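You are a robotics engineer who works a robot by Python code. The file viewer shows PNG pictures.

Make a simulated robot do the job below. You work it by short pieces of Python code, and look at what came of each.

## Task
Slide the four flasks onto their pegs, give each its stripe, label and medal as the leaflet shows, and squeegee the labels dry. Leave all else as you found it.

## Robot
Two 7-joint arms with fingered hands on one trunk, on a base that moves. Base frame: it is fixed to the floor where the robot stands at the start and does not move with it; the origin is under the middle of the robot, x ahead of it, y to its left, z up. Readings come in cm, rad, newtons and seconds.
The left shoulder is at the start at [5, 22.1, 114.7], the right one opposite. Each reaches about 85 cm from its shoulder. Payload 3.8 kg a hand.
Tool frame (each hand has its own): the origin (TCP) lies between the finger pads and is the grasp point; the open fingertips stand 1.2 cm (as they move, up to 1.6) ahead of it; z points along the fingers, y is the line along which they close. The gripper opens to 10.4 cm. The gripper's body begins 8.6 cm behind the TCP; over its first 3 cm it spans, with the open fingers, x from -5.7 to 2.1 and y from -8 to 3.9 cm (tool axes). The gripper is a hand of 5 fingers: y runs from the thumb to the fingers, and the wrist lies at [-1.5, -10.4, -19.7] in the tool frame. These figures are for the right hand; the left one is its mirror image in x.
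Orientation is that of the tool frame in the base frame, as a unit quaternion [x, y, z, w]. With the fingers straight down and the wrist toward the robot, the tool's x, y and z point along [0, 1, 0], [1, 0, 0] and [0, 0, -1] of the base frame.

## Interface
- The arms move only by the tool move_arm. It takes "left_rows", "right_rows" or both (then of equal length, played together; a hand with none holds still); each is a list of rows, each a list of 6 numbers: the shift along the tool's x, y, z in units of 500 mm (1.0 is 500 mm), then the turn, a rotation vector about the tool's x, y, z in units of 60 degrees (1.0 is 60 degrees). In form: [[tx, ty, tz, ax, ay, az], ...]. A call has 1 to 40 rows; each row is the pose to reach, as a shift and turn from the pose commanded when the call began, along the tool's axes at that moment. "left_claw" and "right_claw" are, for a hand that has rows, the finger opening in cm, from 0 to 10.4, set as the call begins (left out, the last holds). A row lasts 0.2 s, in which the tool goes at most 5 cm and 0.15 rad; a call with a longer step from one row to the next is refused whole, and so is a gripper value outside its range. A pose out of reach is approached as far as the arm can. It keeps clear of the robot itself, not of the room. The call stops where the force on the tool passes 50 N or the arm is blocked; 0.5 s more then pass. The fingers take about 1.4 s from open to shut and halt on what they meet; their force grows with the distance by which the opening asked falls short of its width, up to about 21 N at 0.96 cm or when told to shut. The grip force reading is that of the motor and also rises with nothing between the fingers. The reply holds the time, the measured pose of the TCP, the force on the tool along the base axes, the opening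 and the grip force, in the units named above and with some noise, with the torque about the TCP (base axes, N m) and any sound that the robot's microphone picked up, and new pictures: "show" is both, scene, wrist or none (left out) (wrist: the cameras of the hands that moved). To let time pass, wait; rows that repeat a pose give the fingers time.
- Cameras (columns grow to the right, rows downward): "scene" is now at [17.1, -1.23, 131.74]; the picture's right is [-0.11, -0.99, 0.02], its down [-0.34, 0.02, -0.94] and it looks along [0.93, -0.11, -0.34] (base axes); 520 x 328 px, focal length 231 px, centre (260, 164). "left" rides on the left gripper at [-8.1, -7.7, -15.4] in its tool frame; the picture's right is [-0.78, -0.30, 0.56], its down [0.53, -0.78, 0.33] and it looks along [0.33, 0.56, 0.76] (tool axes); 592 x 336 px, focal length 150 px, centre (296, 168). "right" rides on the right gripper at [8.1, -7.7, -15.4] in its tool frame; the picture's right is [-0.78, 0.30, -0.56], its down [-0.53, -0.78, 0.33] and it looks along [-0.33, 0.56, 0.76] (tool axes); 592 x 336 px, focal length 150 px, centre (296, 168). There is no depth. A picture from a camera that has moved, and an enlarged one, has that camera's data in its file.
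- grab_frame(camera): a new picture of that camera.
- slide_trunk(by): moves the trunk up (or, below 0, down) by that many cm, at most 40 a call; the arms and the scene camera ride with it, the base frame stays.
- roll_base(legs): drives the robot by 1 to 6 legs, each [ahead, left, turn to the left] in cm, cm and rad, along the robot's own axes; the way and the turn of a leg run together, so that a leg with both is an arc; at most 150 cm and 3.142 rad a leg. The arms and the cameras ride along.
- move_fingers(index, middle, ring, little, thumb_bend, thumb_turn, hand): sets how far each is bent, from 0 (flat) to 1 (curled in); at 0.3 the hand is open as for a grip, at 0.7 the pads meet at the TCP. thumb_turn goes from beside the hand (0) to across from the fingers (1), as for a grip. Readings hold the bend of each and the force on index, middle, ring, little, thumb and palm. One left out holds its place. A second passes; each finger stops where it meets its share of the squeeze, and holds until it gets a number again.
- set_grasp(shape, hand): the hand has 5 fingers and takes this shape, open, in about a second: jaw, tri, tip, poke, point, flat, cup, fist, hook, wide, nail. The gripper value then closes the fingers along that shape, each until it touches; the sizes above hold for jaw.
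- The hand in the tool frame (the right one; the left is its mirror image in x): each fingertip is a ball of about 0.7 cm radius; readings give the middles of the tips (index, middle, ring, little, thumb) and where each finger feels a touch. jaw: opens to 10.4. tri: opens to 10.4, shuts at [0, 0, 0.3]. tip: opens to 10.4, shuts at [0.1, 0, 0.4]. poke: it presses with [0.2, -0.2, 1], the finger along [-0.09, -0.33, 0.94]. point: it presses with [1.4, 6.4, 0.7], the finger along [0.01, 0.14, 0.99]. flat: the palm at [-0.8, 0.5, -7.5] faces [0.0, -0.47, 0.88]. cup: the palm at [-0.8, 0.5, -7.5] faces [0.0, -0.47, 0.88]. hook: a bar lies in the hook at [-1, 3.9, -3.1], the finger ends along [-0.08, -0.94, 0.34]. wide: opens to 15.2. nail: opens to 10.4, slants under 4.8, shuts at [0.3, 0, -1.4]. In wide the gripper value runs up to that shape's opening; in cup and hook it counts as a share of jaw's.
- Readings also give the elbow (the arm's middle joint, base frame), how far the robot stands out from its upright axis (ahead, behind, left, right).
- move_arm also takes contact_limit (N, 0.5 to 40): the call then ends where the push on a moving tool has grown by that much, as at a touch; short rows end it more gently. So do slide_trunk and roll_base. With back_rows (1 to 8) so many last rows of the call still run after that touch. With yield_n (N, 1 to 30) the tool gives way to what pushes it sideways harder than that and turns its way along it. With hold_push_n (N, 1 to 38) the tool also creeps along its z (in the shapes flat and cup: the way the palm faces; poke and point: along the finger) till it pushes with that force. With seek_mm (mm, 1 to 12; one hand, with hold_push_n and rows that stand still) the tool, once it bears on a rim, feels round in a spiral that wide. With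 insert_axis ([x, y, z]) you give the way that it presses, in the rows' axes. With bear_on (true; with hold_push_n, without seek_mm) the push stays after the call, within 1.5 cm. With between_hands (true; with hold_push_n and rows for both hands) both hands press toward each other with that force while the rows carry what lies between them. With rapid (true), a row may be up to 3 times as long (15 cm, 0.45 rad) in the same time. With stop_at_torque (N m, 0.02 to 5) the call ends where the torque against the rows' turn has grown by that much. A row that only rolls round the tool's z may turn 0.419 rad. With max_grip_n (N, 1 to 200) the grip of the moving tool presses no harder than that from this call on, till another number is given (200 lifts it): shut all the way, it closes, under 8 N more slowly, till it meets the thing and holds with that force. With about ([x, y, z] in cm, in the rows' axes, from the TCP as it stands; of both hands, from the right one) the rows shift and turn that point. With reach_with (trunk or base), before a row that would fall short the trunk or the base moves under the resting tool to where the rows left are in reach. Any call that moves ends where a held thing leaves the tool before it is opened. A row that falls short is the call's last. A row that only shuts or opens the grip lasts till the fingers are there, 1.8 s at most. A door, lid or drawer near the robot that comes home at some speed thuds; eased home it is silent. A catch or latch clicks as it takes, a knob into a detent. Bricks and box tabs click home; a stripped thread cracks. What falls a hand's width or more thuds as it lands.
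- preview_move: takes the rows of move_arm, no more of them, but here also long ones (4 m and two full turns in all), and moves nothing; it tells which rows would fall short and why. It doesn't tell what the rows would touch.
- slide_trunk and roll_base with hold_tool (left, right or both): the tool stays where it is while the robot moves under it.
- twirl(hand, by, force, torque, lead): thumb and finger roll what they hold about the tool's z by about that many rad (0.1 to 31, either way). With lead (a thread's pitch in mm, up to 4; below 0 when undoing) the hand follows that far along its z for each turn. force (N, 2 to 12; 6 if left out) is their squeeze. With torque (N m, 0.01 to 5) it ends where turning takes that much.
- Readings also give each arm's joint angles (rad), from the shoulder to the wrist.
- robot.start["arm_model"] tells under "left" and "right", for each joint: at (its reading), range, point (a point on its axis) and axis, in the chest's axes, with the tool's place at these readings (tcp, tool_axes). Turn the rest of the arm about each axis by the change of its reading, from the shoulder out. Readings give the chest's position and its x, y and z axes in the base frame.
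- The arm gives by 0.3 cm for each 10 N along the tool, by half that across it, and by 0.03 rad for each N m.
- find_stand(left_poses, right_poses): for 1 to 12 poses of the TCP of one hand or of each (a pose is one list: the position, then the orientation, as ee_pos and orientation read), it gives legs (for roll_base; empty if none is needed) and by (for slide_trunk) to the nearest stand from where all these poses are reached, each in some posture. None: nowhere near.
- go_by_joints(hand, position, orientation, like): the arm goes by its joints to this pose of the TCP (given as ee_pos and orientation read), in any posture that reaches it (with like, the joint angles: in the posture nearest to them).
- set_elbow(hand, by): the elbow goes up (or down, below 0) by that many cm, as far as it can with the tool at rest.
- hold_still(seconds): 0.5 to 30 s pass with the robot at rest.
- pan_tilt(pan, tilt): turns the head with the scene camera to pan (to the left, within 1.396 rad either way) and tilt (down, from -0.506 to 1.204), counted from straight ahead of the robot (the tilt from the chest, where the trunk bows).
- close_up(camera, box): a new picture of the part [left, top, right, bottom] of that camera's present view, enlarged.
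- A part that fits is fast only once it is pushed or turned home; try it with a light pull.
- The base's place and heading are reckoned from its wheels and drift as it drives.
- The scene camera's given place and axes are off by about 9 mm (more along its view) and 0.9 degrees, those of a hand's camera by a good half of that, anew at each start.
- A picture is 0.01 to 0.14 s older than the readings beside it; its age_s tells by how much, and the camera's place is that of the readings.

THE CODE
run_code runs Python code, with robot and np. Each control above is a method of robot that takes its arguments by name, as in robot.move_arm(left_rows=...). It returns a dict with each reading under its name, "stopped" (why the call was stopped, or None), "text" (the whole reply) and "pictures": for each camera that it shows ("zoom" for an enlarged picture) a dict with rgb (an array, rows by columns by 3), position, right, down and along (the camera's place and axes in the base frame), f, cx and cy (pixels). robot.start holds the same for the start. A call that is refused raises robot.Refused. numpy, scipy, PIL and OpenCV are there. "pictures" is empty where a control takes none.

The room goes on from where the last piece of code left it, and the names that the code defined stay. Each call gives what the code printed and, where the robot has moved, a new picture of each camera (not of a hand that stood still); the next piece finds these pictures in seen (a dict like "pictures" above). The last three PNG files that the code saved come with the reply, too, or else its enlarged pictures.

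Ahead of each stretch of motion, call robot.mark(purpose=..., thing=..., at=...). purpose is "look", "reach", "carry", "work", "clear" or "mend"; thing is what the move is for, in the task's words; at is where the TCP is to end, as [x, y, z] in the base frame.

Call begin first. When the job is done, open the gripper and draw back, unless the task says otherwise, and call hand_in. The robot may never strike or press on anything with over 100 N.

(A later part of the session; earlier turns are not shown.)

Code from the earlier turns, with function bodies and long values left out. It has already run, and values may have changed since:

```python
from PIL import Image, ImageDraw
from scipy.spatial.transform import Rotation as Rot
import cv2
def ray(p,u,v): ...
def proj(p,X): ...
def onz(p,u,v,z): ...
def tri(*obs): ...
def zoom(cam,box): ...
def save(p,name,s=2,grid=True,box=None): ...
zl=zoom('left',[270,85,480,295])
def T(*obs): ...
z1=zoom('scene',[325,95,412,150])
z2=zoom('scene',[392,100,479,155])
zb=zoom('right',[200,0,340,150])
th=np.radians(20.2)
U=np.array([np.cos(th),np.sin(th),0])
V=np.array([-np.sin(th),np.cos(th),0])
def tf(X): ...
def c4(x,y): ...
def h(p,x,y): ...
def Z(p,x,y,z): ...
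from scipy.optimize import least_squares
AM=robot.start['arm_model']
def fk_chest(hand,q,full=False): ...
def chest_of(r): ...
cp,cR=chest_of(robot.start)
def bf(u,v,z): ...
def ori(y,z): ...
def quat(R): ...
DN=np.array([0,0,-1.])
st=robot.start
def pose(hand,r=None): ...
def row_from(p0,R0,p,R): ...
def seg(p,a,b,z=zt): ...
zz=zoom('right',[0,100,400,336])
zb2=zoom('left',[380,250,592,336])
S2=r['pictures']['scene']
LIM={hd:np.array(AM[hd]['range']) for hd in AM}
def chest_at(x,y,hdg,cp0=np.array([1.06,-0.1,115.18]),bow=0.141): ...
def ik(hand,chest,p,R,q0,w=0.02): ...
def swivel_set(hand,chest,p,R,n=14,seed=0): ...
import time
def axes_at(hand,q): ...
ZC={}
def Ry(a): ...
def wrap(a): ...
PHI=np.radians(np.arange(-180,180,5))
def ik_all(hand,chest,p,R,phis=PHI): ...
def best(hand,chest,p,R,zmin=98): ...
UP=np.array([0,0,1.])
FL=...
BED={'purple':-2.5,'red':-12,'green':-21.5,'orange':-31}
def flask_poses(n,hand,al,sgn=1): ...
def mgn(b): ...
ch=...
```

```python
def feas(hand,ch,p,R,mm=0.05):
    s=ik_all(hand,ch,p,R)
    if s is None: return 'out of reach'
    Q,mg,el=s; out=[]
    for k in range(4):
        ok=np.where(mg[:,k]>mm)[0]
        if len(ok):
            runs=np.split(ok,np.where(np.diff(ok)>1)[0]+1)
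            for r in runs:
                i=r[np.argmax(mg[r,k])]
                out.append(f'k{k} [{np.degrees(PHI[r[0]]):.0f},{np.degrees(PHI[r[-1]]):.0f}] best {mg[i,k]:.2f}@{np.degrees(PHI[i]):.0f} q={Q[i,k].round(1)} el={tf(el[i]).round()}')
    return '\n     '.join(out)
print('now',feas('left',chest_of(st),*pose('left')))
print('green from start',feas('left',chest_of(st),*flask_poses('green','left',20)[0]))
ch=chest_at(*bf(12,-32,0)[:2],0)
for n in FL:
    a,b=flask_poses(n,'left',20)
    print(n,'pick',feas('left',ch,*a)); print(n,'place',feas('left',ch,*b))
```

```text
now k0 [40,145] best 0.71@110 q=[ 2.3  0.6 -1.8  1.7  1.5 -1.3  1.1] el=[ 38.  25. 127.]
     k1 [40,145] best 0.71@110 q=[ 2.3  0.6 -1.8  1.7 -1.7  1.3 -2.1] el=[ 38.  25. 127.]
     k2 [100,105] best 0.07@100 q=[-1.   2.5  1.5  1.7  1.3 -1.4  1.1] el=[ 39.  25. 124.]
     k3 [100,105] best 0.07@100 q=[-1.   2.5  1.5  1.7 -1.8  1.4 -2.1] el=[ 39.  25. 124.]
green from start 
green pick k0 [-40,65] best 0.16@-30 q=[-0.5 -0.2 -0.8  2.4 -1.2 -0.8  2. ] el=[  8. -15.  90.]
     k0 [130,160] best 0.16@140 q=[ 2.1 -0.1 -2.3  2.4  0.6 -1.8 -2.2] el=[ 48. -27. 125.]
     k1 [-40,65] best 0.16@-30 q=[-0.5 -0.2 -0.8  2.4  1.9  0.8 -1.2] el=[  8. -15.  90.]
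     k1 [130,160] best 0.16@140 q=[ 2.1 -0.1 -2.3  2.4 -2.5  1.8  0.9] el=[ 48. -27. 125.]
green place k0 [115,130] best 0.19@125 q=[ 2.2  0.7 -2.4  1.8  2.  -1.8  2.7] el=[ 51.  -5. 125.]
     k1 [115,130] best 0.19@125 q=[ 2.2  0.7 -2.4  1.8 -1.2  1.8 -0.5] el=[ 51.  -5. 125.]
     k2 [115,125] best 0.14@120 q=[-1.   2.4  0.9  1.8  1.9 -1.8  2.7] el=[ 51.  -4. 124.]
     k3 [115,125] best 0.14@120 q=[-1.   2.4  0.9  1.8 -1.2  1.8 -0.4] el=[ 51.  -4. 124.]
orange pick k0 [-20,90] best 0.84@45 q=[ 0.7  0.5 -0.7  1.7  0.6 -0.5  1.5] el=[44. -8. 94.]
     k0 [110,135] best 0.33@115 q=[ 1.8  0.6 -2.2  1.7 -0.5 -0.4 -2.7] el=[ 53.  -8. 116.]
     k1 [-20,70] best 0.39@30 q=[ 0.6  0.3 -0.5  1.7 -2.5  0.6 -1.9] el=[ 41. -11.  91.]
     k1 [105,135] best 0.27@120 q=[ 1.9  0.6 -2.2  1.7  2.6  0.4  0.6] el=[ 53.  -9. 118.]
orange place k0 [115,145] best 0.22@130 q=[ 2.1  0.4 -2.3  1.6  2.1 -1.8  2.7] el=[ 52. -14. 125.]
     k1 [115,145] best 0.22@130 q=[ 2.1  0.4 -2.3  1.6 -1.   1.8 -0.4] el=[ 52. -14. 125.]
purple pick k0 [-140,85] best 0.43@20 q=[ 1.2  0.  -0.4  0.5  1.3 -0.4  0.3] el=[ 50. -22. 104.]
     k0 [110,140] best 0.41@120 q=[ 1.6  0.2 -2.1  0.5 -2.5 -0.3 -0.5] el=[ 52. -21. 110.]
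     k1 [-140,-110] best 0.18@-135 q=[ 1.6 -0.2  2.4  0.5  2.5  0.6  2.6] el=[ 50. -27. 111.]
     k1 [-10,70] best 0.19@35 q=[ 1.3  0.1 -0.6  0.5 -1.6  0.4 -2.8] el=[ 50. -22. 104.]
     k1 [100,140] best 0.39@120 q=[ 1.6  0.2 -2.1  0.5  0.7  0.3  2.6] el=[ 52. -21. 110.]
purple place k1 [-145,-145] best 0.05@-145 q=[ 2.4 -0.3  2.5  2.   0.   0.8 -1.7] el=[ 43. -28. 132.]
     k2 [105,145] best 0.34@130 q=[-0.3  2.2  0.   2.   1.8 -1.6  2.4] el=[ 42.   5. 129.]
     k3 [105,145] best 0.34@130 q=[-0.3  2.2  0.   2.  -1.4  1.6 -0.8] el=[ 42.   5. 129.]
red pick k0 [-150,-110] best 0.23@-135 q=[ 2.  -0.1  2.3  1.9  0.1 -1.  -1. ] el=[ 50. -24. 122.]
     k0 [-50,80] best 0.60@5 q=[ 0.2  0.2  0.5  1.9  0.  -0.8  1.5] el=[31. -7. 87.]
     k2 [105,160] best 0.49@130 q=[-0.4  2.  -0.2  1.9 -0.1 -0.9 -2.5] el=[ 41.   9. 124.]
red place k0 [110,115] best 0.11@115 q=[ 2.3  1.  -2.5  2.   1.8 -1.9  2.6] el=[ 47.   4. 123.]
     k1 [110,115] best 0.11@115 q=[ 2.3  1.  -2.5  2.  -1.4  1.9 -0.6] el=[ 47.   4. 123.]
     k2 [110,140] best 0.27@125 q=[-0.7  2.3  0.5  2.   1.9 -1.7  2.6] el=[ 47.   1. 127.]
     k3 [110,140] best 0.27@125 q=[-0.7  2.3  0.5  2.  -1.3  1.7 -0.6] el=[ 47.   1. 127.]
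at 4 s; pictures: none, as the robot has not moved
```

```python
print('now',feas('right',chest_of(st),*pose('right')))
print('green from start',feas('right',chest_of(st),*flask_poses('green','right',20,-1)[0]))
ch=chest_at(*bf(16.5,-20,0)[:2],th)
for n in FL:
    a,b=flask_poses(n,'right',20 if n=='green' else 30,-1)
    print(n,'pick',feas('right',ch,*a)); print(n,'place',feas('right',ch,*b))
SIZE={'scene':(520,328),'left':(592,336),'right':(592,336)}
def hi(cam,box=None,s=4):
    W,H=SIZE[cam]
    if box is None: box=[0,0,W,H]
    l,t,r_,b=[int(round(x)) for x in box]; l=max(l,0);t=max(t,0);r_=min(r_,W);b=min(b,H)
    f0=230.8 if cam=='scene' else 150.2
    tw,thh=W/s,H/s
    out=np.zeros((int((b-t)*s),int((r_-l)*s),3),np.uint8); ref=None
    xs=np.unique(np.clip(np.arange(l,r_,tw-2),0,W-tw)); ys=np.unique(np.clip(np.arange(t,b,thh-2),0,H-thh))
    for y in ys:
        for x in xs:
            z=zoom(cam,[float(x),float(y),float(x+tw),float(y+thh)])
            if ref is None:
                ref={k:z[k] for k in ('position','right','down','along')}; ref.update(f=f0*s,cx=(W/2-l)*s,cy=(H/2-t)*s,cam=cam)
            k=ref['f']/z['f']
            M=np.array([[k,0,ref['cx']-k*z['cx']+0.5*k-0.5],[0,k,ref['cy']-k*z['cy']+0.5*k-0.5]])
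            im=cv2.warpAffine(np.asarray(z['rgb']).astype(np.uint8),M,(out.shape[1],out.shape[0]),flags=cv2.INTER_LINEAR,borderMode=cv2.BORDER_REPLICATE)
            m=cv2.warpAffine(np.ones(z['rgb'].shape[:2],np.uint8),M,(out.shape[1],out.shape[0]),flags=cv2.INTER_NEAREST)>0
            out[m]=im[m]
    ref['rgb']=out; return ref
t=time.time(); HR0=hi('right',[0,0,330,190],4); print(time.time()-t,HR0['rgb'].shape)
save(HR0,'a.png',s=1)
```

```text
now k0 [-155,-155] best 0.06@-155 q=[ 2.9 -0.3  2.3  2.1 -1.9 -0.9 -1.4] el=[ 11. -20. 140.]
     k0 [30,70] best 0.46@60 q=[ 0.4  1.4  0.2  2.1  1.3 -1.5  0.4] el=[ -9. -51. 110.]
     k1 [-155,-155] best 0.06@-155 q=[ 2.9 -0.3  2.3  2.1  1.3  0.9  1.7] el=[ 11. -20. 140.]
     k1 [30,70] best 0.31@70 q=[-0.1  1.5  0.7  2.1 -1.7  1.4 -2.7] el=[-11. -51. 114.]
     k2 [75,135] best 0.46@75 q=[ 1.6  1.6 -1.1  2.1  1.5 -1.3  0.5] el=[-12. -51. 116.]
     k3 [75,130] best 0.32@85 q=[ 0.7  1.8 -0.3  2.1 -1.6  1.2 -2.7] el=[-13. -50. 120.]
green from start k0 [-25,115] best 0.54@10 q=[ 0.3  0.2 -0.   2.   0.2 -0.9 -1.3] el=[  3. -30.  87.]
     k2 [115,140] best 0.27@125 q=[-0.9  2.3  0.5  2.  -0.2 -0.8  0.9] el=[  7. -49. 123.]
green pick 
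green place k0 [25,125] best 0.80@85 q=[ 1.5  0.7 -1.5  1.7  2.  -1.2 -0.6] el=[ 45. -58. 110.]
     k1 [25,140] best 0.58@105 q=[ 1.8  0.7 -1.9  1.7 -0.8  1.   2.4] el=[ 46. -58. 117.]
orange pick k0 [-20,130] best 0.45@10 q=[ 0.5  0.1 -0.2  1.9 -0.8 -1.6 -0.4] el=[ 34. -44.  88.]
     k1 [-20,25] best 0.33@0 q=[ 0.5 -0.1 -0.1  1.9  2.2  1.5  2.7] el=[ 34. -40.  88.]
     k1 [95,130] best 0.30@115 q=[ 2.   0.8 -2.2  1.9 -2.5  1.7 -2.2] el=[ 43. -61. 120.]
     k2 [120,125] best 0.12@120 q=[-1.   2.4  0.8  1.9  0.7 -1.7  1. ] el=[ 44. -60. 122.]
     k3 [120,125] best 0.12@120 q=[-1.   2.4  0.8  1.9 -2.4  1.7 -2.2] el=[ 44. -60. 122.]
orange place k0 [40,120] best 0.60@85 q=[ 1.5  0.8 -1.4  1.6  2.2 -1.4 -0.7] el=[ 43. -62. 110.]
     k1 [40,130] best 0.70@100 q=[ 1.8  0.8 -1.8  1.6 -0.7  1.3  2.3] el=[ 43. -62. 115.]
     k2 [120,120] best 0.09@120 q=[-1.1  2.4  0.9  1.6  2.8 -1.1 -1.1] el=[ 44. -59. 121.]
     k3 [120,125] best 0.09@120 q=[-1.1  2.4  0.9  1.6 -0.4  1.1  2.1] el=[ 44. -59. 121.]
purple pick k0 [-140,-140] best 0.05@-140 q=[ 1.9 -0.3  2.5  0.9  2.4 -0.5  0.5] el=[ 49. -34. 118.]
     k0 [-40,140] best 0.78@100 q=[ 1.6  0.4 -1.8  0.9  0.5 -1.2  0.4] el=[ 49. -51. 112.]
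     k1 [-140,-140] best 0.05@-140 q=[ 1.9 -0.3  2.5  0.9 -0.8  0.5 -2.6] el=[ 49. -34. 118.]
     k1 [-40,10] best 0.18@-20 q=[ 1.1 -0.2  0.3  0.9  1.9  1.   2.8] el=[ 47. -37. 101.]
     k1 [95,140] best 0.40@120 q=[ 1.8  0.3 -2.1  0.9 -2.4  1.1 -2.6] el=[ 50. -50. 115.]
purple place k0 [15,120] best 0.45@90 q=[ 1.6  0.  -1.6  1.1  2.2 -1.2 -0.5] el=[ 50. -41. 110.]
     k0 [155,155] best 0.07@155 q=[ 2.1 -0.2 -2.5  1.1 -2.8 -1.  -1.1] el=[ 48. -34. 123.]
     k1 [15,155] best 0.43@105 q=[ 1.7  0.  -1.8  1.1 -0.7  1.1  2.5] el=[ 51. -40. 114.]
red pick k0 [40,135] best 0.19@85 q=[ 1.5 -0.2 -1.5  1.   0.2 -1.   0.1] el=[ 49. -33. 108.]
     k1 [95,135] best 0.17@110 q=[ 1.7 -0.2 -1.9  1.  -2.7  0.9 -2.8] el=[ 49. -33. 113.]
red place k0 [15,120] best 0.74@80 q=[ 1.4  0.3 -1.4  1.4  2.1 -1.3 -0.5] el=[ 49. -49. 107.]
     k1 [15,150] best 0.57@115 q=[ 1.9  0.3 -2.   1.4 -0.5  1.   2.4] el=[ 50. -48. 118.]
5.0879316329956055 (760, 1320, 3)
at 4 s; pictures: a.png
```

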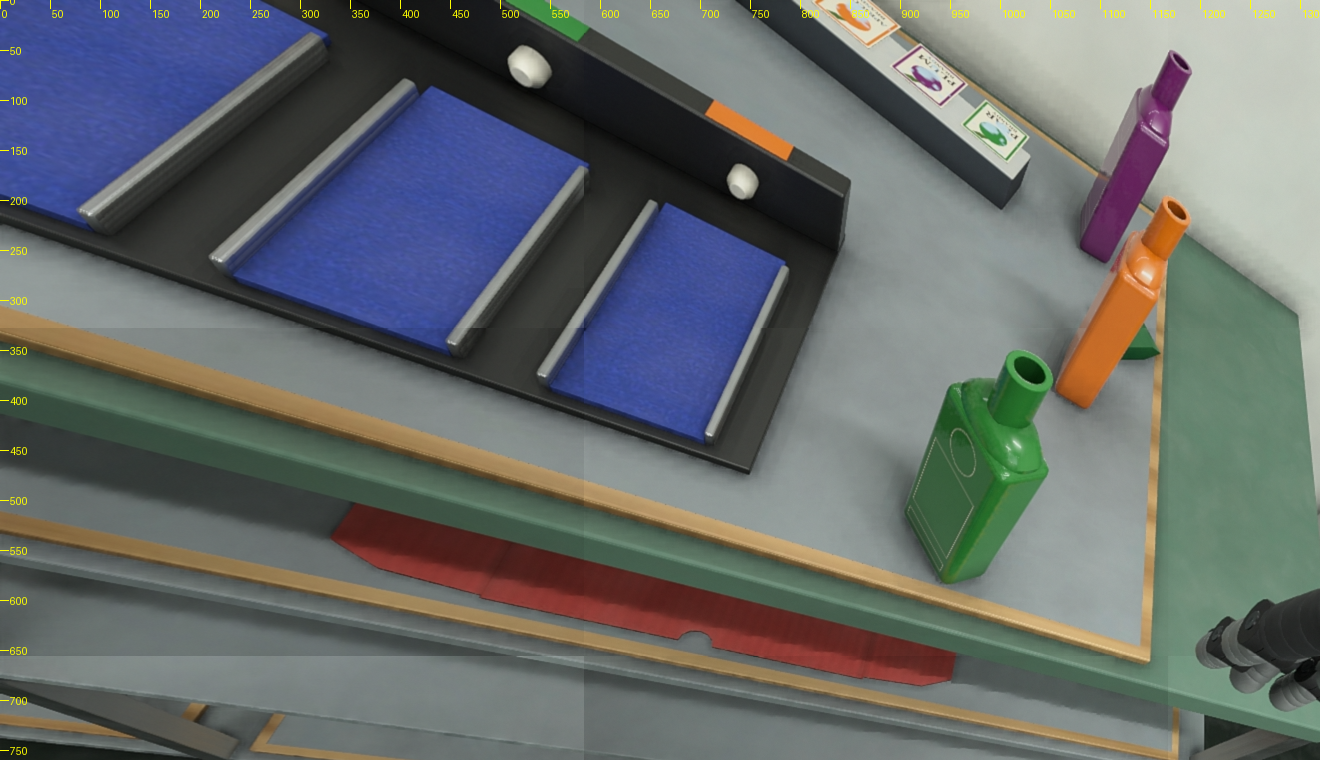

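```python
HS2=hi('scene',[0,40,140,180],6)
robot.mark(purpose="look", thing="flasks and rack", at=[45.4,-38.6,107.9])
r=robot.pan_tilt(pan=-0.1,tilt=0.5); st=r
HS3=hi('scene',[110,70,410,270],5)
HL0=hi('left',[250,0,592,290],4)
save(HS3,'a.png',s=1); save(HL0,'b.png',s=1); save(HS2,'c.png',s=1)
```

```text
at 5 s; pictures: scene, a.png, b.png, c.png
```

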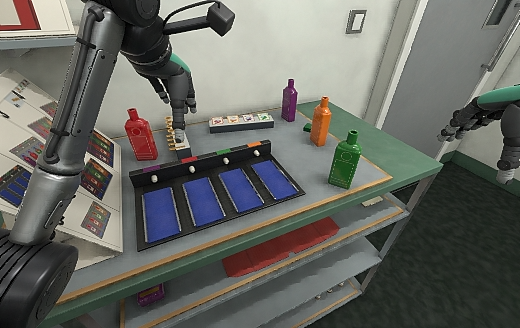

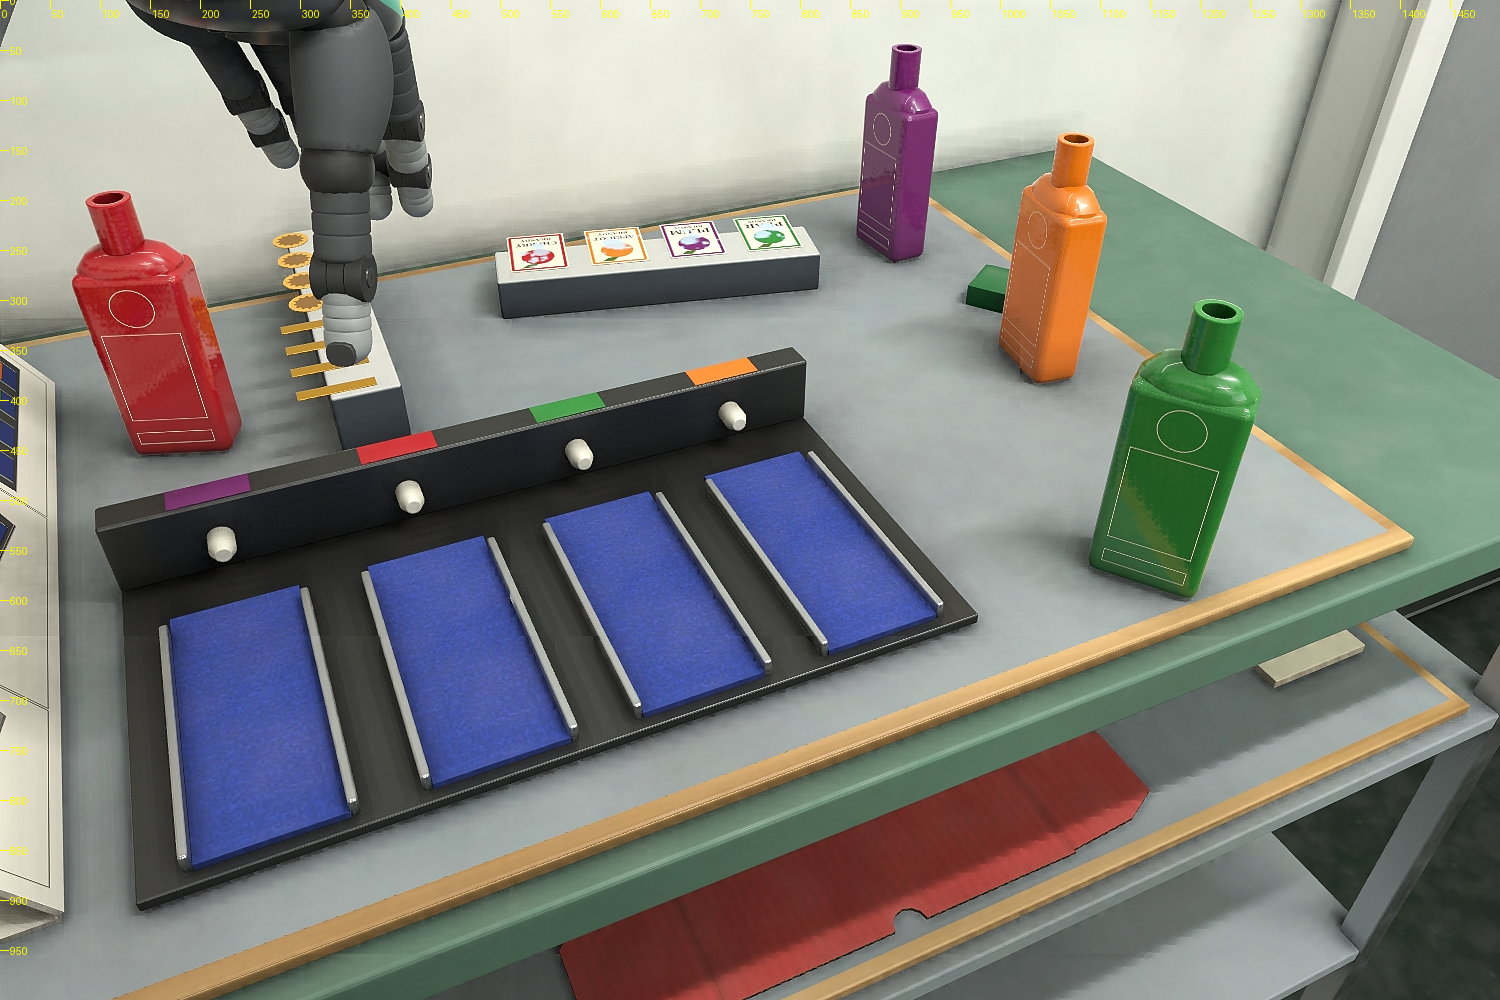

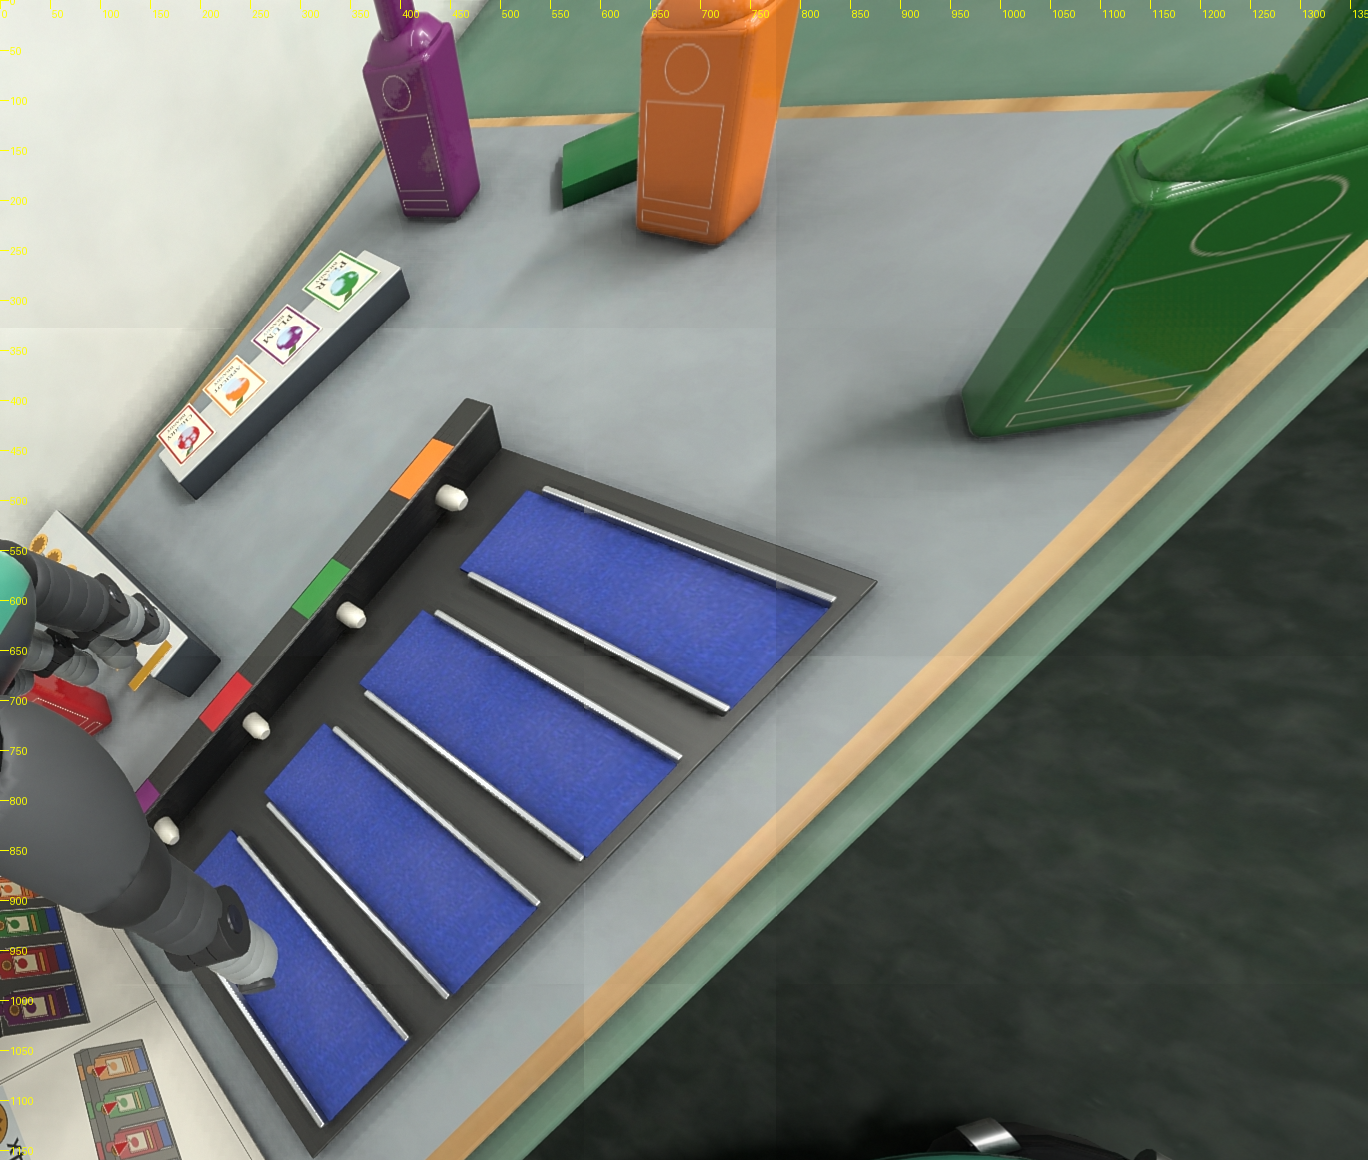

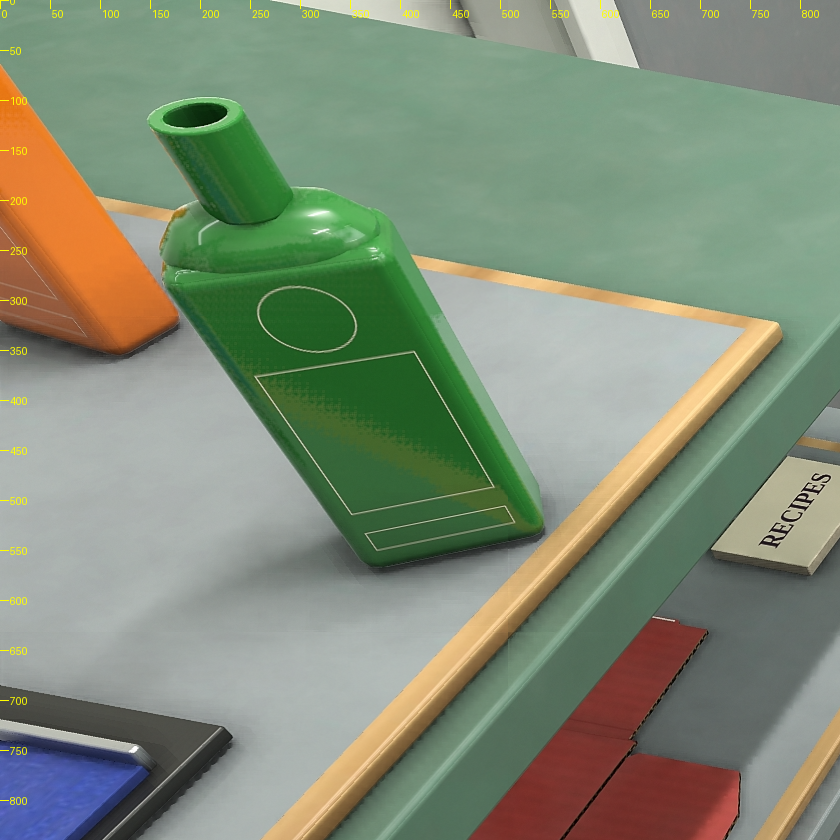

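```python
PR={}; SG={}
def par(n,v,s): PR[n]=float(v); SG[n]=(float(v),float(s))
for c,(a,b) in {'scene':(0.6,0.010),'left':(0.35,0.006),'right':(0.35,0.006)}.items():
    for k in 'xyz': par(f'{c}.t{k}',0,a); par(f'{c}.r{k}',0,b)
par('z0',86.4,3)
o=bf(68.7,-16.7,0); par('rack.x',o[0],5);par('rack.y',o[1],5);par('rack.a',th,.2)
for n,v in dict(pitch=9.5,tw=2,wt=1.6,hw=5.6,af=4,an=18,bw=3.05,hb=1.4,rf=4.5,rn=18.3,rb=3.3,hr=2.1,pl=1.7,hp=3.5,pn=18.8,pw=19.5,ph=0.6).items(): par('r.'+n,v,2)
for n,(u,v,a) in FL.items():
    o=bf(u,v,0); par(n+'.x',o[0],5);par(n+'.y',o[1],5);par(n+'.a',a+th,.4)
for n,v in dict(d=1.7,lw=2.3,l0=2.6,l1=9.0,sw=2.3,s0=0.8,s1=1.9,mc=11,mr=1.35,H=17.2,w=3.0).items(): par('f.'+n,v,1)
o=bf(88.5,-36,0); par('lab.x',o[0],5);par('lab.y',o[1],5);par('lab.a',th-0.21,.3)
for n,v in dict(pitch=5.8,w=2.1,l=2.9,h=4.1).items(): par('l.'+n,v,1)
o=bf(78.5,-11.2,0); par('sb.x',o[0],5);par('sb.y',o[1],5);par('sb.a',th,.3)
for n,v in dict(pitch=2.8,w=0.45,l=2.25,h=4.1,m0=11.7,mp=3.4,mb=0.3,mr=1.25).items(): par('s.'+n,v,1)
def frame(P,n,z=0):
    a=P[n+'.a']; c,s=np.cos(a),np.sin(a)
    M=np.array([[c,-s,0],[s,c,0],[0,0,1]]); t=np.array([P[n+'.x'],P[n+'.y'],P['z0']+z]); return M,t
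def flask_frame(P,n):
    # flask axes: e0 = face normal, e1 = viewer's right, e2 = up the neck; origin under the middle
    if n+'.rx' in P:
        return Rot.from_rotvec([P[n+'.rx'],P[n+'.ry'],P[n+'.rz']]).as_matrix()@R_LIE, np.array([P[n+'.px'],P[n+'.py'],P[n+'.pz']])
    return frame(P,n)
R_LIE=np.stack([UP,-V,U],1)
def pts_model(P):
    D={}
    M,t=frame(P,'rack'); g=lambda n:P['r.'+n]
    for i in range(4):
        b=(1.5-i)*g('pitch')
        for nm,q in {'tBL':(g('wt'),b+g('tw'),g('hw')),'tBR':(g('wt'),b-g('tw'),g('hw')),'tFL':(0,b+g('tw'),g('hw')),'tFR':(0,b-g('tw'),g('hw')),
            'bBL':(-g('af'),b+g('bw'),g('hb')),'bBR':(-g('af'),b-g('bw'),g('hb')),'bFL':(-g('an'),b+g('bw'),g('hb')),'bFR':(-g('an'),b-g('bw'),g('hb')),
            'rBL':(-g('rf'),b+g('rb'),g('hr')),'rBR':(-g('rf'),b-g('rb'),g('hr')),'rFL':(-g('rn'),b+g('rb'),g('hr')),'rFR':(-g('rn'),b-g('rb'),g('hr')),
            'peg':(-g('pl'),b,g('hp'))}.items(): D[f'{nm}{i}']=M@q+t
    D['plFL']=M@(-g('pn'),g('pw'),g('ph'))+t; D['plFR']=M@(-g('pn'),-g('pw'),g('ph'))+t
    g=lambda n:P['f.'+n]
    for n in FL:
        M,t=flask_frame(P,n); d=g('d')
        for nm,q in {'lTL':(d,-g('lw'),g('l1')),'lTR':(d,g('lw'),g('l1')),'lBL':(d,-g('lw'),g('l0')),'lBR':(d,g('lw'),g('l0')),
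            'sTL':(d,-g('sw'),g('s1')),'sTR':(d,g('sw'),g('s1')),'sBL':(d,-g('sw'),g('s0')),'sBR':(d,g('sw'),g('s0')),'mc':(d,0,g('mc')),'mouth':(0,0,g('H'))}.items(): D[f'{n}.{nm}']=M@q+t
        for k in range(12): D[f'{n}.m{k}']=M@(d,g('mr')*np.cos(k*np.pi/6)/0.977,g('mc')+g('mr')*np.sin(k*np.pi/6)/0.977)+t
    M,t=frame(P,'lab'); g=lambda n:P['l.'+n]
    for i in range(4):
        b=(1.5-i)*g('pitch')
        for nm,sa,sb in (('BL',1,1),('BR',1,-1),('FL',-1,1),('FR',-1,-1)): D[f'L{nm}{i}']=M@(sa*g('l'),b+sb*g('w'),g('h'))+t
    M,t=frame(P,'sb'); g=lambda n:P['s.'+n]
    for i in range(4):
        for nm,sa,sb in (('BL',1,1),('BR',1,-1),('FL',-1,1),('FR',-1,-1)): D[f'S{nm}{i}']=M@(i*g('pitch')+sa*g('w'),sb*g('l'),g('h'))+t
        D[f'M{i}']=M@(g('m0')+i*g('mp'),g('mb'),g('h'))+t
    for k in P:
        if k.startswith('pt.') and k.endswith('.x'):
            n=k[3:-2]; D[n]=np.array([P[k],P[f'pt.{n}.y'],P.get(f'pt.{n}.z',P['z0'])])
    return D
def corr(p,P=None):
    """picture with calibrated pose, in the world (start) frame"""
    P=P or PR; c=p['cam']; A=np.stack([p['right'],p['down'],p['along']],1)
    u_,_,vt=np.linalg.svd(A); A=u_@vt
    pos=np.array(p['position'])+A@np.array([P[f'{c}.t{k}'] for k in 'xyz']); A=A@Rot.from_rotvec([P[f'{c}.r{k}'] for k in 'xyz']).as_matrix()
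    s=p.get('stand',0)
    if s:
        Mz,tz=stand_T(s,P); pos=Mz@pos+tz; A=Mz@A
    q=dict(p); q.update(position=pos,right=A[:,0],down=A[:,1],along=A[:,2]); return q
def stand_T(s,P=None):
    P=P or PR
    if not s: return np.eye(3),np.zeros(3)
    a=P[f'st{s}.a']; c,sn=np.cos(a),np.sin(a); M=np.array([[c,-sn,0],[sn,c,0],[0,0,1]]); c0=np.array([65,0,0.])
    return M,c0-M@c0+np.array([P[f'st{s}.x'],P[f'st{s}.y'],0])
PICS={}
def addpic(n,p,pts={},stand=0,cam=None):
    p=dict(p); p['stand']=stand; p['pts']=dict(pts); p['edges']=[]
    if cam: p['cam']=cam
    PICS[n]=p; return p
def resid(P,pics=None,detail=False):
    D=pts_model(P); out=[]; det={}
    for n,p in PICS.items():
        if pics is not None and n not in pics: continue
        q=corr(p,P); r1=[]
        if p['pts']:
            ks=list(p['pts']); e=(proj(q,np.array([D[k] for k in ks]))-np.array([p['pts'][k] for k in ks]))
            out.append(e.ravel()/p.get('sig',2.0))
            if detail: det[n]={k:x.round(1).tolist() for k,x in zip(ks,e) if np.abs(x).max()>3.5},float(np.sqrt((e**2).mean()).round(2))
        if p['edges']:
            A=proj(q,np.array([D[e[0]] for e in p['edges']]));B=proj(q,np.array([D[e[1]] for e in p['edges']]));X=np.array([e[2] for e in p['edges']])
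            d=B-A; d/=np.linalg.norm(d,axis=1)[:,None]; e=d[:,0]*(X-A)[:,1]-d[:,1]*(X-A)[:,0]
            out.append(e/p.get('esig',1.0))
            if detail: det[n+'_e']=(len(e),float(np.sqrt((e**2).mean()).round(2)))
    return det if detail else np.concatenate(out)
def solve(free=None,pics=None,show=True):
    ks=[k for k in PR if free is None or any(k.startswith(f) for f in free)]
    x0=np.array([PR[k] for k in ks]); mu=np.array([SG[k][0] for k in ks]); sg=np.array([SG[k][1] for k in ks])
    def f(x):
        P=dict(PR); P.update(zip(ks,x)); r=resid(P,pics); r=np.sign(r)*np.sqrt(2*4*(np.sqrt(1+r*r/4)-1))
        return np.concatenate([r,(x-mu)/sg])
    s=least_squares(f,x0,x_scale=np.minimum(sg,1),max_nfev=25)
    PR.update(zip(ks,map(float,s.x))); C=np.linalg.inv(s.jac.T@s.jac); SD.update(zip(ks,np.sqrt(np.diag(C))))
    if show:
        for k,v in resid(PR,pics,True).items(): print(k,v)
SD={}
def rep(*pre): print('; '.join(f'{k}={PR[k]:.3f}±{SD.get(k,0):.3f}' for k in PR if any(k.startswith(p) for p in pre)))
addpic('S3',HS3,{'tBL0':(163,493),'tBR0':(246,474),'tFL0':(168,509),'tFR0':(251,489),'tBL1':(357,449),'tBR1':(431,432),'tFL1':(363,464),'tFR1':(438,446),
 'tBL2':(529,408),'tBR2':(597,393),'tFL2':(536,422),'tFR2':(605,406),'tBL3':(685,373),'tBR3':(747,359),'tFL3':(694,385),'tFR3':(757,371),
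 'bBL0':(170,620),'bBR0':(299,586),'bBL1':(368,567),'bBR1':(485,537),'bBR2':(649,492),'bBR3':(801,452),'bFL0':(193,864),'bFL1':(434,783),'bFL2':(645,710),'bFL3':(832,650),
 'rBL0':(164,627),'rBR0':(304,589),'rFL0':(182,858),'rFR0':(353,801),'rBL1':(366,573),'rFL1':(425,777),'rFR1':(574,727),'rBR1':(492,539),'rFL2':(637,708),'rFR2':(768,661),'rBR2':(659,494),'rBL2':(547,524),'rFL3':(824,643),'rFR3':(940,605),'rBR3':(811,452),'rBL3':(709,479),
 'peg0':(224,554),'peg1':(414,505),'peg2':(585,462),'peg3':(739,423),'plFL':(137,905),'plFR':(977,615),
 'green.lTL':(1129,448),'green.lTR':(1219,470),'green.lBL':(1107,536),'green.lBR':(1191,562),'green.sTL':(1104,548),'green.sBR':(1185,586),'green.mc':(1182,431),'green.mouth':(1219,312),
 'red.lTL':(101,337),'red.lTR':(183,333),'red.lBL':(132,421),'red.lBR':(207,417),'red.sBL':(141,444),'red.sBR':(215,440),'red.mc':(132,309),'red.mouth':(108,199),
 'orange.mouth':(1075,139),'orange.mc':(1037,229),'orange.lTR':(1049,266),'purple.mouth':(906,48),'purple.mc':(882,129),'purple.lTR':(895,160),
 'LBL0':(507,236),'LBR0':(564,232),'LFL0':(511,272),'LFR0':(569,268),'LBL3':(732,218),'LBR3':(787,214),'LFL3':(748,252),'LFR3':(804,247),
 'SFL0':(298,401),'SFR0':(377,385),'M3':(290,241)})
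addpic('S2',HS2,{'green.lTL':(255,377),'green.lTR':(415,351),'green.lBL':(351,515),'green.lBR':(494,487),'green.sTL':(365,534),'green.sTR':(505,505),'green.sBL':(376,550),'green.sBR':(515,522),'green.mc':(307,319),'green.mouth':(195,114),'plFR':(224,727),'rFR3':(136,750)})
addpic('L0',HL0,{'tBR3':(434,439),'tFR3':(454,445),'tBL3':(389,491),'tFL3':(409,499),'tBR2':(332,560),'tFR2':(350,568),'tBL2':(291,608),'tFL2':(308,617),'tBR1':(236,673),'tFR1':(252,683),'tBL1':(199,718),'tFL1':(213,731),'tFR0':(159,792),
 'bBR3':(527,491),'bBL3':(460,568),'bBR2':(423,611),'bBL2':(361,683),'bBR1':(325,724),'bBL1':(265,792),'bBR0':(233,831),
 'rBR3':(544,489),'rFR3':(835,599),'rBL3':(469,575),'rFL3':(728,709),'rBR2':(436,612),'rFR2':(681,757),'rBL2':(366,692),'rFL2':(582,858),'rBR1':(334,729),'rFR1':(538,903),'rBL1':(268,804),'rFL1':(447,996),'rBR0':(238,838),'rFR0':(407,1038),'rFL0':(322,1125),
 'peg3':(464,502),'peg2':(360,621),'peg1':(265,733),'peg0':(173,838),'plFR':(877,580),'plFL':(314,1156),
 'green.lTL':(1112,290),'green.lTR':(1349,236),'green.lBL':(1027,401),'green.lBR':(1209,369),'green.sBL':(1007,426),'green.sTR':(1191,386),
 'orange.lTL':(647,101),'orange.lTR':(724,106),'orange.lBL':(643,198),'orange.lBR':(713,208),'orange.sBL':(642,222),'orange.sBR':(708,234),'orange.mc':(687,69),
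 'purple.lTL':(382,119),'purple.lTR':(428,114),'purple.lBL':(400,191),'purple.lBR':(444,190),'purple.sBR':(449,209),'purple.mc':(396,93),
 'LBR3':(340,251),'LFR3':(378,271),'LFL3':(341,310),'LBL3':(302,288),'LBR0':(187,403),'LFR0':(214,430),'LFL0':(183,464),'LBL0':(156,437),'SFL0':(135,691),'SFR0':(172,647)})
addpic('R0',HR0,{'tBL3':(714,100),'tFL3':(706,114),'tBR3':(794,147),'tFR3':(789,160),'tFR2':(580,41),'tBR2':(589,29),'peg3':(737,185),'peg2':(521,70),
 'bBL3':(666,203),'bBR3':(785,262),'bBL2':(431,86),'bBR2':(588,164),'bBR1':(327,35),'rBL3':(654,202),'rFL3':(542,375),'rBR3':(785,268),'rFR3':(709,434),'rBL2':(409,81),'rFL2':(216,259),'rFR2':(452,342),'rBR2':(581,169),'rFR1':(85,210),'rBR1':(316,36),'plFR':(749,470),
 'green.mouth':(1029,370),'green.lTL':(937,436),'green.lTR':(974,503),'green.lBL':(910,501),'green.lBR':(945,558),'green.mc':(962,452),'orange.mouth':(1175,211),'purple.mouth':(1181,63),
 'LBL3':(985,99),'LBR3':(1029,137),'LFR3':(1006,160),'LFL3':(963,122)})
addpic('S1a',z1,{k:(x/2,y/2) for k,(x,y) in {'SBL0':(310,471),'SFL0':(311,490),'SBR0':(510,484),'SFR0':(512,503),'SBL1':(307,414),'SFL1':(308,432),'SBR1':(502,426),'SFR1':(504,444),'SBL3':(303,309),'SFL3':(304,326),'SBR3':(486,319),'SFR3':(488,336),'M0':(381,266),'M1':(376,210),'M2':(371,158),'M3':(368,109),'red.lTR':(107,270),'red.lBR':(82,470),'red.sBR':(76,526),'tBR0':(163,622),'tBL1':(430,642)}.items()},cam='scene')
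addpic('S1b',z2,{k:(x/2,y/2) for k,(x,y) in {'LBL0':(132,157),'LBR0':(306,176),'LFR0':(307,274),'LFL0':(124,251),'LBL1':(376,184),'LBR1':(563,206),'LFR1':(577,310),'LFL1':(380,285),'tBL2':(119,618),'tBR2':(337,634)}.items()},cam='scene')
t=time.time(); solve(); print(time.time()-t); rep('')
```

```text
S3 ({}, 0.89)
S2 ({}, 0.37)
L0 ({}, 0.88)
R0 ({'green.lBL': [2.2, -4.2]}, 1.21)
S1a ({}, 0.32)
S1b ({}, 0.7)
1.694122552871704
scene.tx=-0.376±0.129; scene.rx=0.001±0.002; scene.ty=-0.630±0.161; scene.ry=-0.009±0.002; scene.tz=0.591±0.124; scene.rz=-0.004±0.001; left.tx=-0.018±0.167; left.rx=0.002±0.002; left.ty=0.283±0.211; left.ry=0.008±0.003; left.tz=-0.374±0.231; left.rz=0.001±0.002; right.tx=0.208±0.233; right.rx=0.003±0.002; right.ty=-0.309±0.148; right.ry=-0.003±0.003; right.tz=0.329±0.229; right.rz=0.002±0.002; z0=86.981±0.432; rack.x=70.506±0.368; rack.y=8.499±0.186; rack.a=0.345±0.003; r.pitch=9.603±0.055; r.tw=2.027±0.020; r.wt=1.481±0.057; r.hw=5.294±0.331; r.af=3.870±0.077; r.an=19.090±0.141; r.bw=3.050±0.027; r.hb=1.446±0.334; r.rf=4.867±0.076; r.rn=19.079±0.127; r.rb=3.288±0.023; r.hr=1.980±0.332; r.pl=1.934±0.098; r.hp=3.282±0.338; r.pn=19.677±0.139; r.pw=19.671±0.119; r.ph=0.952±0.338; green.x=62.101±0.325; green.y=-26.820±0.220; green.a=2.566±0.011; orange.x=83.634±0.460; orange.y=-27.023±0.260; orange.a=1.803±0.018; purple.x=102.140±0.596; purple.y=-20.309±0.276; purple.a=1.975±0.029; red.x=78.225±0.417; red.y=27.911±0.258; red.a=3.165±0.029; f.d=1.609±0.073; f.lw=2.131±0.019; f.l0=3.056±0.330; f.l1=8.789±0.329; f.sw=2.136±0.024; f.s0=1.398±0.331; f.s1=2.172±0.331; f.mc=10.469±0.330; f.mr=1.350±1.000; f.H=16.243±0.335; f.w=3.000±1.000; lab.x=98.034±0.577; lab.y=-1.258±0.238; lab.a=0.131±0.006; l.pitch=5.862±0.042; l.w=2.098±0.028; l.l=2.914±0.059; l.h=3.370±0.341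; sb.x=75.681±0.449; sb.y=17.624±0.233; sb.a=0.328±0.007; s.pitch=2.734±0.051; s.w=0.445±0.054; s.l=2.223±0.029; s.h=5.329±0.355; s.m0=11.375±0.227; s.mp=3.331±0.105; s.mb=0.211±0.102; s.mr=1.250±1.000
at 5 s; pictures: none, as the robot has not moved
```

```python
from scipy.ndimage import map_coordinates, gaussian_filter
for n,(x,y) in {'lbFR':(95,-14),'lbFL':(91,9),'sq0':(94,-24)}.items(): par(f'pt.{n}.x',x,5); par(f'pt.{n}.y',y,5)
PICS['S3']['pts'].update(lbFR=(818,289),lbFL=(503,318),sq0=(966,305))
PICS['L0']['pts'].update(lbFR=(409,297),lbFL=(196,499),sq0=(563,208))
PICS['R0']['pts'].update(lbFR=(1001,208))
def segs(groups):
    S=[]
    def quad(f,i,t,c=('BL','BR','FR','FL')):
        for k in range(4): S.append((f'{f}{c[k]}{i}',f'{f}{c[(k+1)%4]}{i}',t))
    for g in groups:
        if g[0]=='t' and g[1].isdigit(): quad('t',g[1],'sat')
        elif g[0]=='b' and g[1].isdigit(): S.append((f'bBL{g[1]}',f'bBR{g[1]}','sat'))
        elif g[0]=='S' and g[1].isdigit(): quad('S',g[1],'sat')
        elif g in FL:
            for f in 'ls':
                c=('TL','TR','BR','BL')
                for k in range(4): S.append((f'{g}.{f}{c[k]}',f'{g}.{f}{c[(k+1)%4]}','ridge'))
            for k in range(12): S.append((f'{g}.m{k}',f'{g}.m{(k+1)%12}','ridge'))
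    return S
def find_edges(name,groups,rng=5,add=False):
    p=PICS[name]; q=corr(p); D=pts_model(PR); im=p['rgb'].astype(float); H,W=im.shape[:2]
    sat=gaussian_filter(im.max(2)-im.min(2),0.7); mn=gaussian_filter(im.min(2),0.7); E=[]
    ts=np.arange(-rng-2,rng+2.01,0.25)
    for a,b,ty in segs(groups):
        if min((D[a]-q['position'])@q['along'],(D[b]-q['position'])@q['along'])<2: continue
        A,B=proj(q,D[a]),proj(q,D[b]); L=np.linalg.norm(B-A)
        if L<6: continue
        d=(B-A)/L; nrm=np.array([-d[1],d[0]]); ismed='.m' in a
        fr=[0.25] if ismed else np.linspace(0.2,0.8,int(np.clip(L/25,2,4)))
        for s in fr:
            C=A+(B-A)*s
            if not(rng+5<C[0]<W-rng-5 and rng+5<C[1]<H-rng-5): continue
            w=min(L*0.1,5); offs=np.linspace(-w,w,7)
            G=C[None,None]+ts[None,:,None]*nrm+offs[:,None,None]*d
            if ty=='sat':
                pr=map_coordinates(sat,[G[...,1]-0.5,G[...,0]-0.5],order=1).mean(0); sc=np.abs(pr[8:]-pr[:-8]); tt=(ts[8:]+ts[:-8])/2; thr=25
            else:
                pr=map_coordinates(mn,[G[...,1]-0.5,G[...,0]-0.5],order=1).mean(0); k=10; sc=pr[k:-k]-np.maximum(pr[2*k:],pr[:-2*k])*0.5-np.minimum(pr[2*k:],pr[:-2*k])*0.5; tt=ts[k:-k]; thr=9
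            i=np.argmax(sc)
            if sc[i]<thr or i==0 or i==len(sc)-1: continue
            m=np.abs(tt-tt[i])<=1.5; ww=np.clip(sc[m]-0.6*sc[i],0,None); t0=(tt[m]*ww).sum()/ww.sum()
            E.append((a,b,C+t0*nrm))
    p['edges']=(p['edges'] if add else [])+E; return len(E)
def overlay(name,fn,groups,box=None,s=1,extra=None):
    p=PICS[name] if isinstance(name,str) else name; q=corr(p); D=pts_model(PR)
    im=Image.fromarray(p['rgb'].astype(np.uint8)); box=box or [0,0,im.width,im.height]; im=im.crop(box); im=im.resize((int(im.width*s),int(im.height*s)),Image.BICUBIC); d=ImageDraw.Draw(im)
    cv=lambda x:tuple(((np.array(x)-box[:2])*s).tolist())
    for a,b,ty in segs(groups):
        if min((D[a]-q['position'])@q['along'],(D[b]-q['position'])@q['along'])>2: d.line([cv(proj(q,D[a])),cv(proj(q,D[b]))],fill=(0,255,255))
    for e in p.get('edges',[]): x,y=cv(e[2]); d.ellipse([x-1.5,y-1.5,x+1.5,y+1.5],fill=(255,0,255))
    for A,B in (extra or []): d.line([cv(proj(q,A)),cv(proj(q,B))],fill=(255,255,0))
    im.save(fn)
solve(show=False)
print(find_edges('S3',['t0','t1','t2','t3','b0','b1','b2','b3','green','red','orange','purple','S0'],3),find_edges('S2',['green'],3),find_edges('L0',['t1','t2','t3','b1','b2','b3','green','orange','purple'],3),find_edges('R0',['t2','t3','b2','b3'],3),find_edges('S1a',['S0','S1','S2','S3'],3))
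solve(); rep('')
def fbox(n,w=2.8,top=12.3,d=None):
    M,t=flask_frame(PR,n); d=d or PR['f.d']; E=[]
    c=[(d,-w),(d,w),(-d,w),(-d,-w)]
    for k in range(4):
        a,b=c[k],c[(k+1)%4]
        for z in (0,top): E.append((M@(*a,z)+t,M@(*b,z)+t))
        E.append((M@(*a,0)+t,M@(*a,top)+t))
    return E
overlay('S2','a.png',['green'],[100,60,600,620],2,fbox('green'))
overlay('R0','b.png',['green'],[860,180,1220,620],2.5,fbox('green')+fbox('orange'))
```

```text
143 28 105 23 41
S3 ({}, 0.95)
S3_e (143, 0.2)
S2 ({}, 0.45)
S2_e (28, 0.13)
L0 ({}, 0.96)
L0_e (105, 0.19)
R0 ({'green.lBL': [2.5, -4.3]}, 1.33)
R0_e (23, 0.26)
S1a ({}, 0.38)
S1a_e (41, 0.11)
S1b ({}, 0.66)
scene.tx=-0.371±0.111; scene.rx=0.000±0.001; scene.ty=-0.754±0.131; scene.ry=-0.010±0.002; scene.tz=0.550±0.110; scene.rz=-0.005±0.001; left.tx=-0.139±0.124; left.rx=0.002±0.001; left.ty=0.281±0.198; left.ry=0.008±0.002; left.tz=-0.409±0.216; left.rz=-0.001±0.002; right.tx=0.267±0.218; right.rx=0.004±0.002; right.ty=-0.397±0.121; right.ry=-0.004±0.002; right.tz=0.300±0.218; right.rz=0.002±0.002; z0=87.272±0.329; rack.x=70.411±0.347; rack.y=8.570±0.152; rack.a=0.347±0.002; r.pitch=9.611±0.053; r.tw=2.034±0.014; r.wt=1.628±0.027; r.hw=5.094±0.167; r.af=3.691±0.046; r.an=18.995±0.124; r.bw=3.052±0.027; r.hb=1.251±0.169; r.rf=4.759±0.057; r.rn=18.973±0.111; r.rb=3.290±0.022; r.hr=1.777±0.173; r.pl=1.816±0.085; r.hp=3.063±0.183; r.pn=19.576±0.124; r.pw=19.678±0.114; r.ph=0.755±0.185; green.x=62.179±0.309; green.y=-26.764±0.201; green.a=2.563±0.005; orange.x=83.716±0.428; orange.y=-26.937±0.230; orange.a=1.795±0.008; purple.x=102.169±0.538; purple.y=-20.149±0.234; purple.a=1.976±0.011; red.x=78.206±0.396; red.y=28.017±0.215; red.a=3.159±0.014; f.d=1.623±0.064; f.lw=2.128±0.013; f.l0=2.850±0.168; f.l1=8.580±0.172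; f.sw=2.127±0.015; f.s0=1.179±0.168; f.s1=1.976±0.168; f.mc=10.245±0.176; f.mr=1.162±0.026; f.H=16.029±0.188; f.w=3.000±1.000; lab.x=98.115±0.538; lab.y=-1.109±0.196; lab.a=0.133±0.006; l.pitch=5.870±0.039; l.w=2.100±0.027; l.l=2.914±0.058; l.h=3.124±0.182; sb.x=75.738±0.411; sb.y=17.755±0.201; sb.a=0.330±0.004; s.pitch=2.731±0.025; s.w=0.476±0.018; s.l=2.227±0.017; s.h=5.072±0.201; s.m0=11.397±0.209; s.mp=3.326±0.103; s.mb=0.205±0.066; s.mr=1.250±1.000; pt.lbFR.x=95.721±0.558; pt.lbFR.y=-13.392±0.220; pt.lbFL.x=92.685±0.556; pt.lbFL.y=10.163±0.226; pt.sq0.x=92.468±0.545; pt.sq0.y=-24.217±0.264
at 5 s; pictures: a.png, b.png
```

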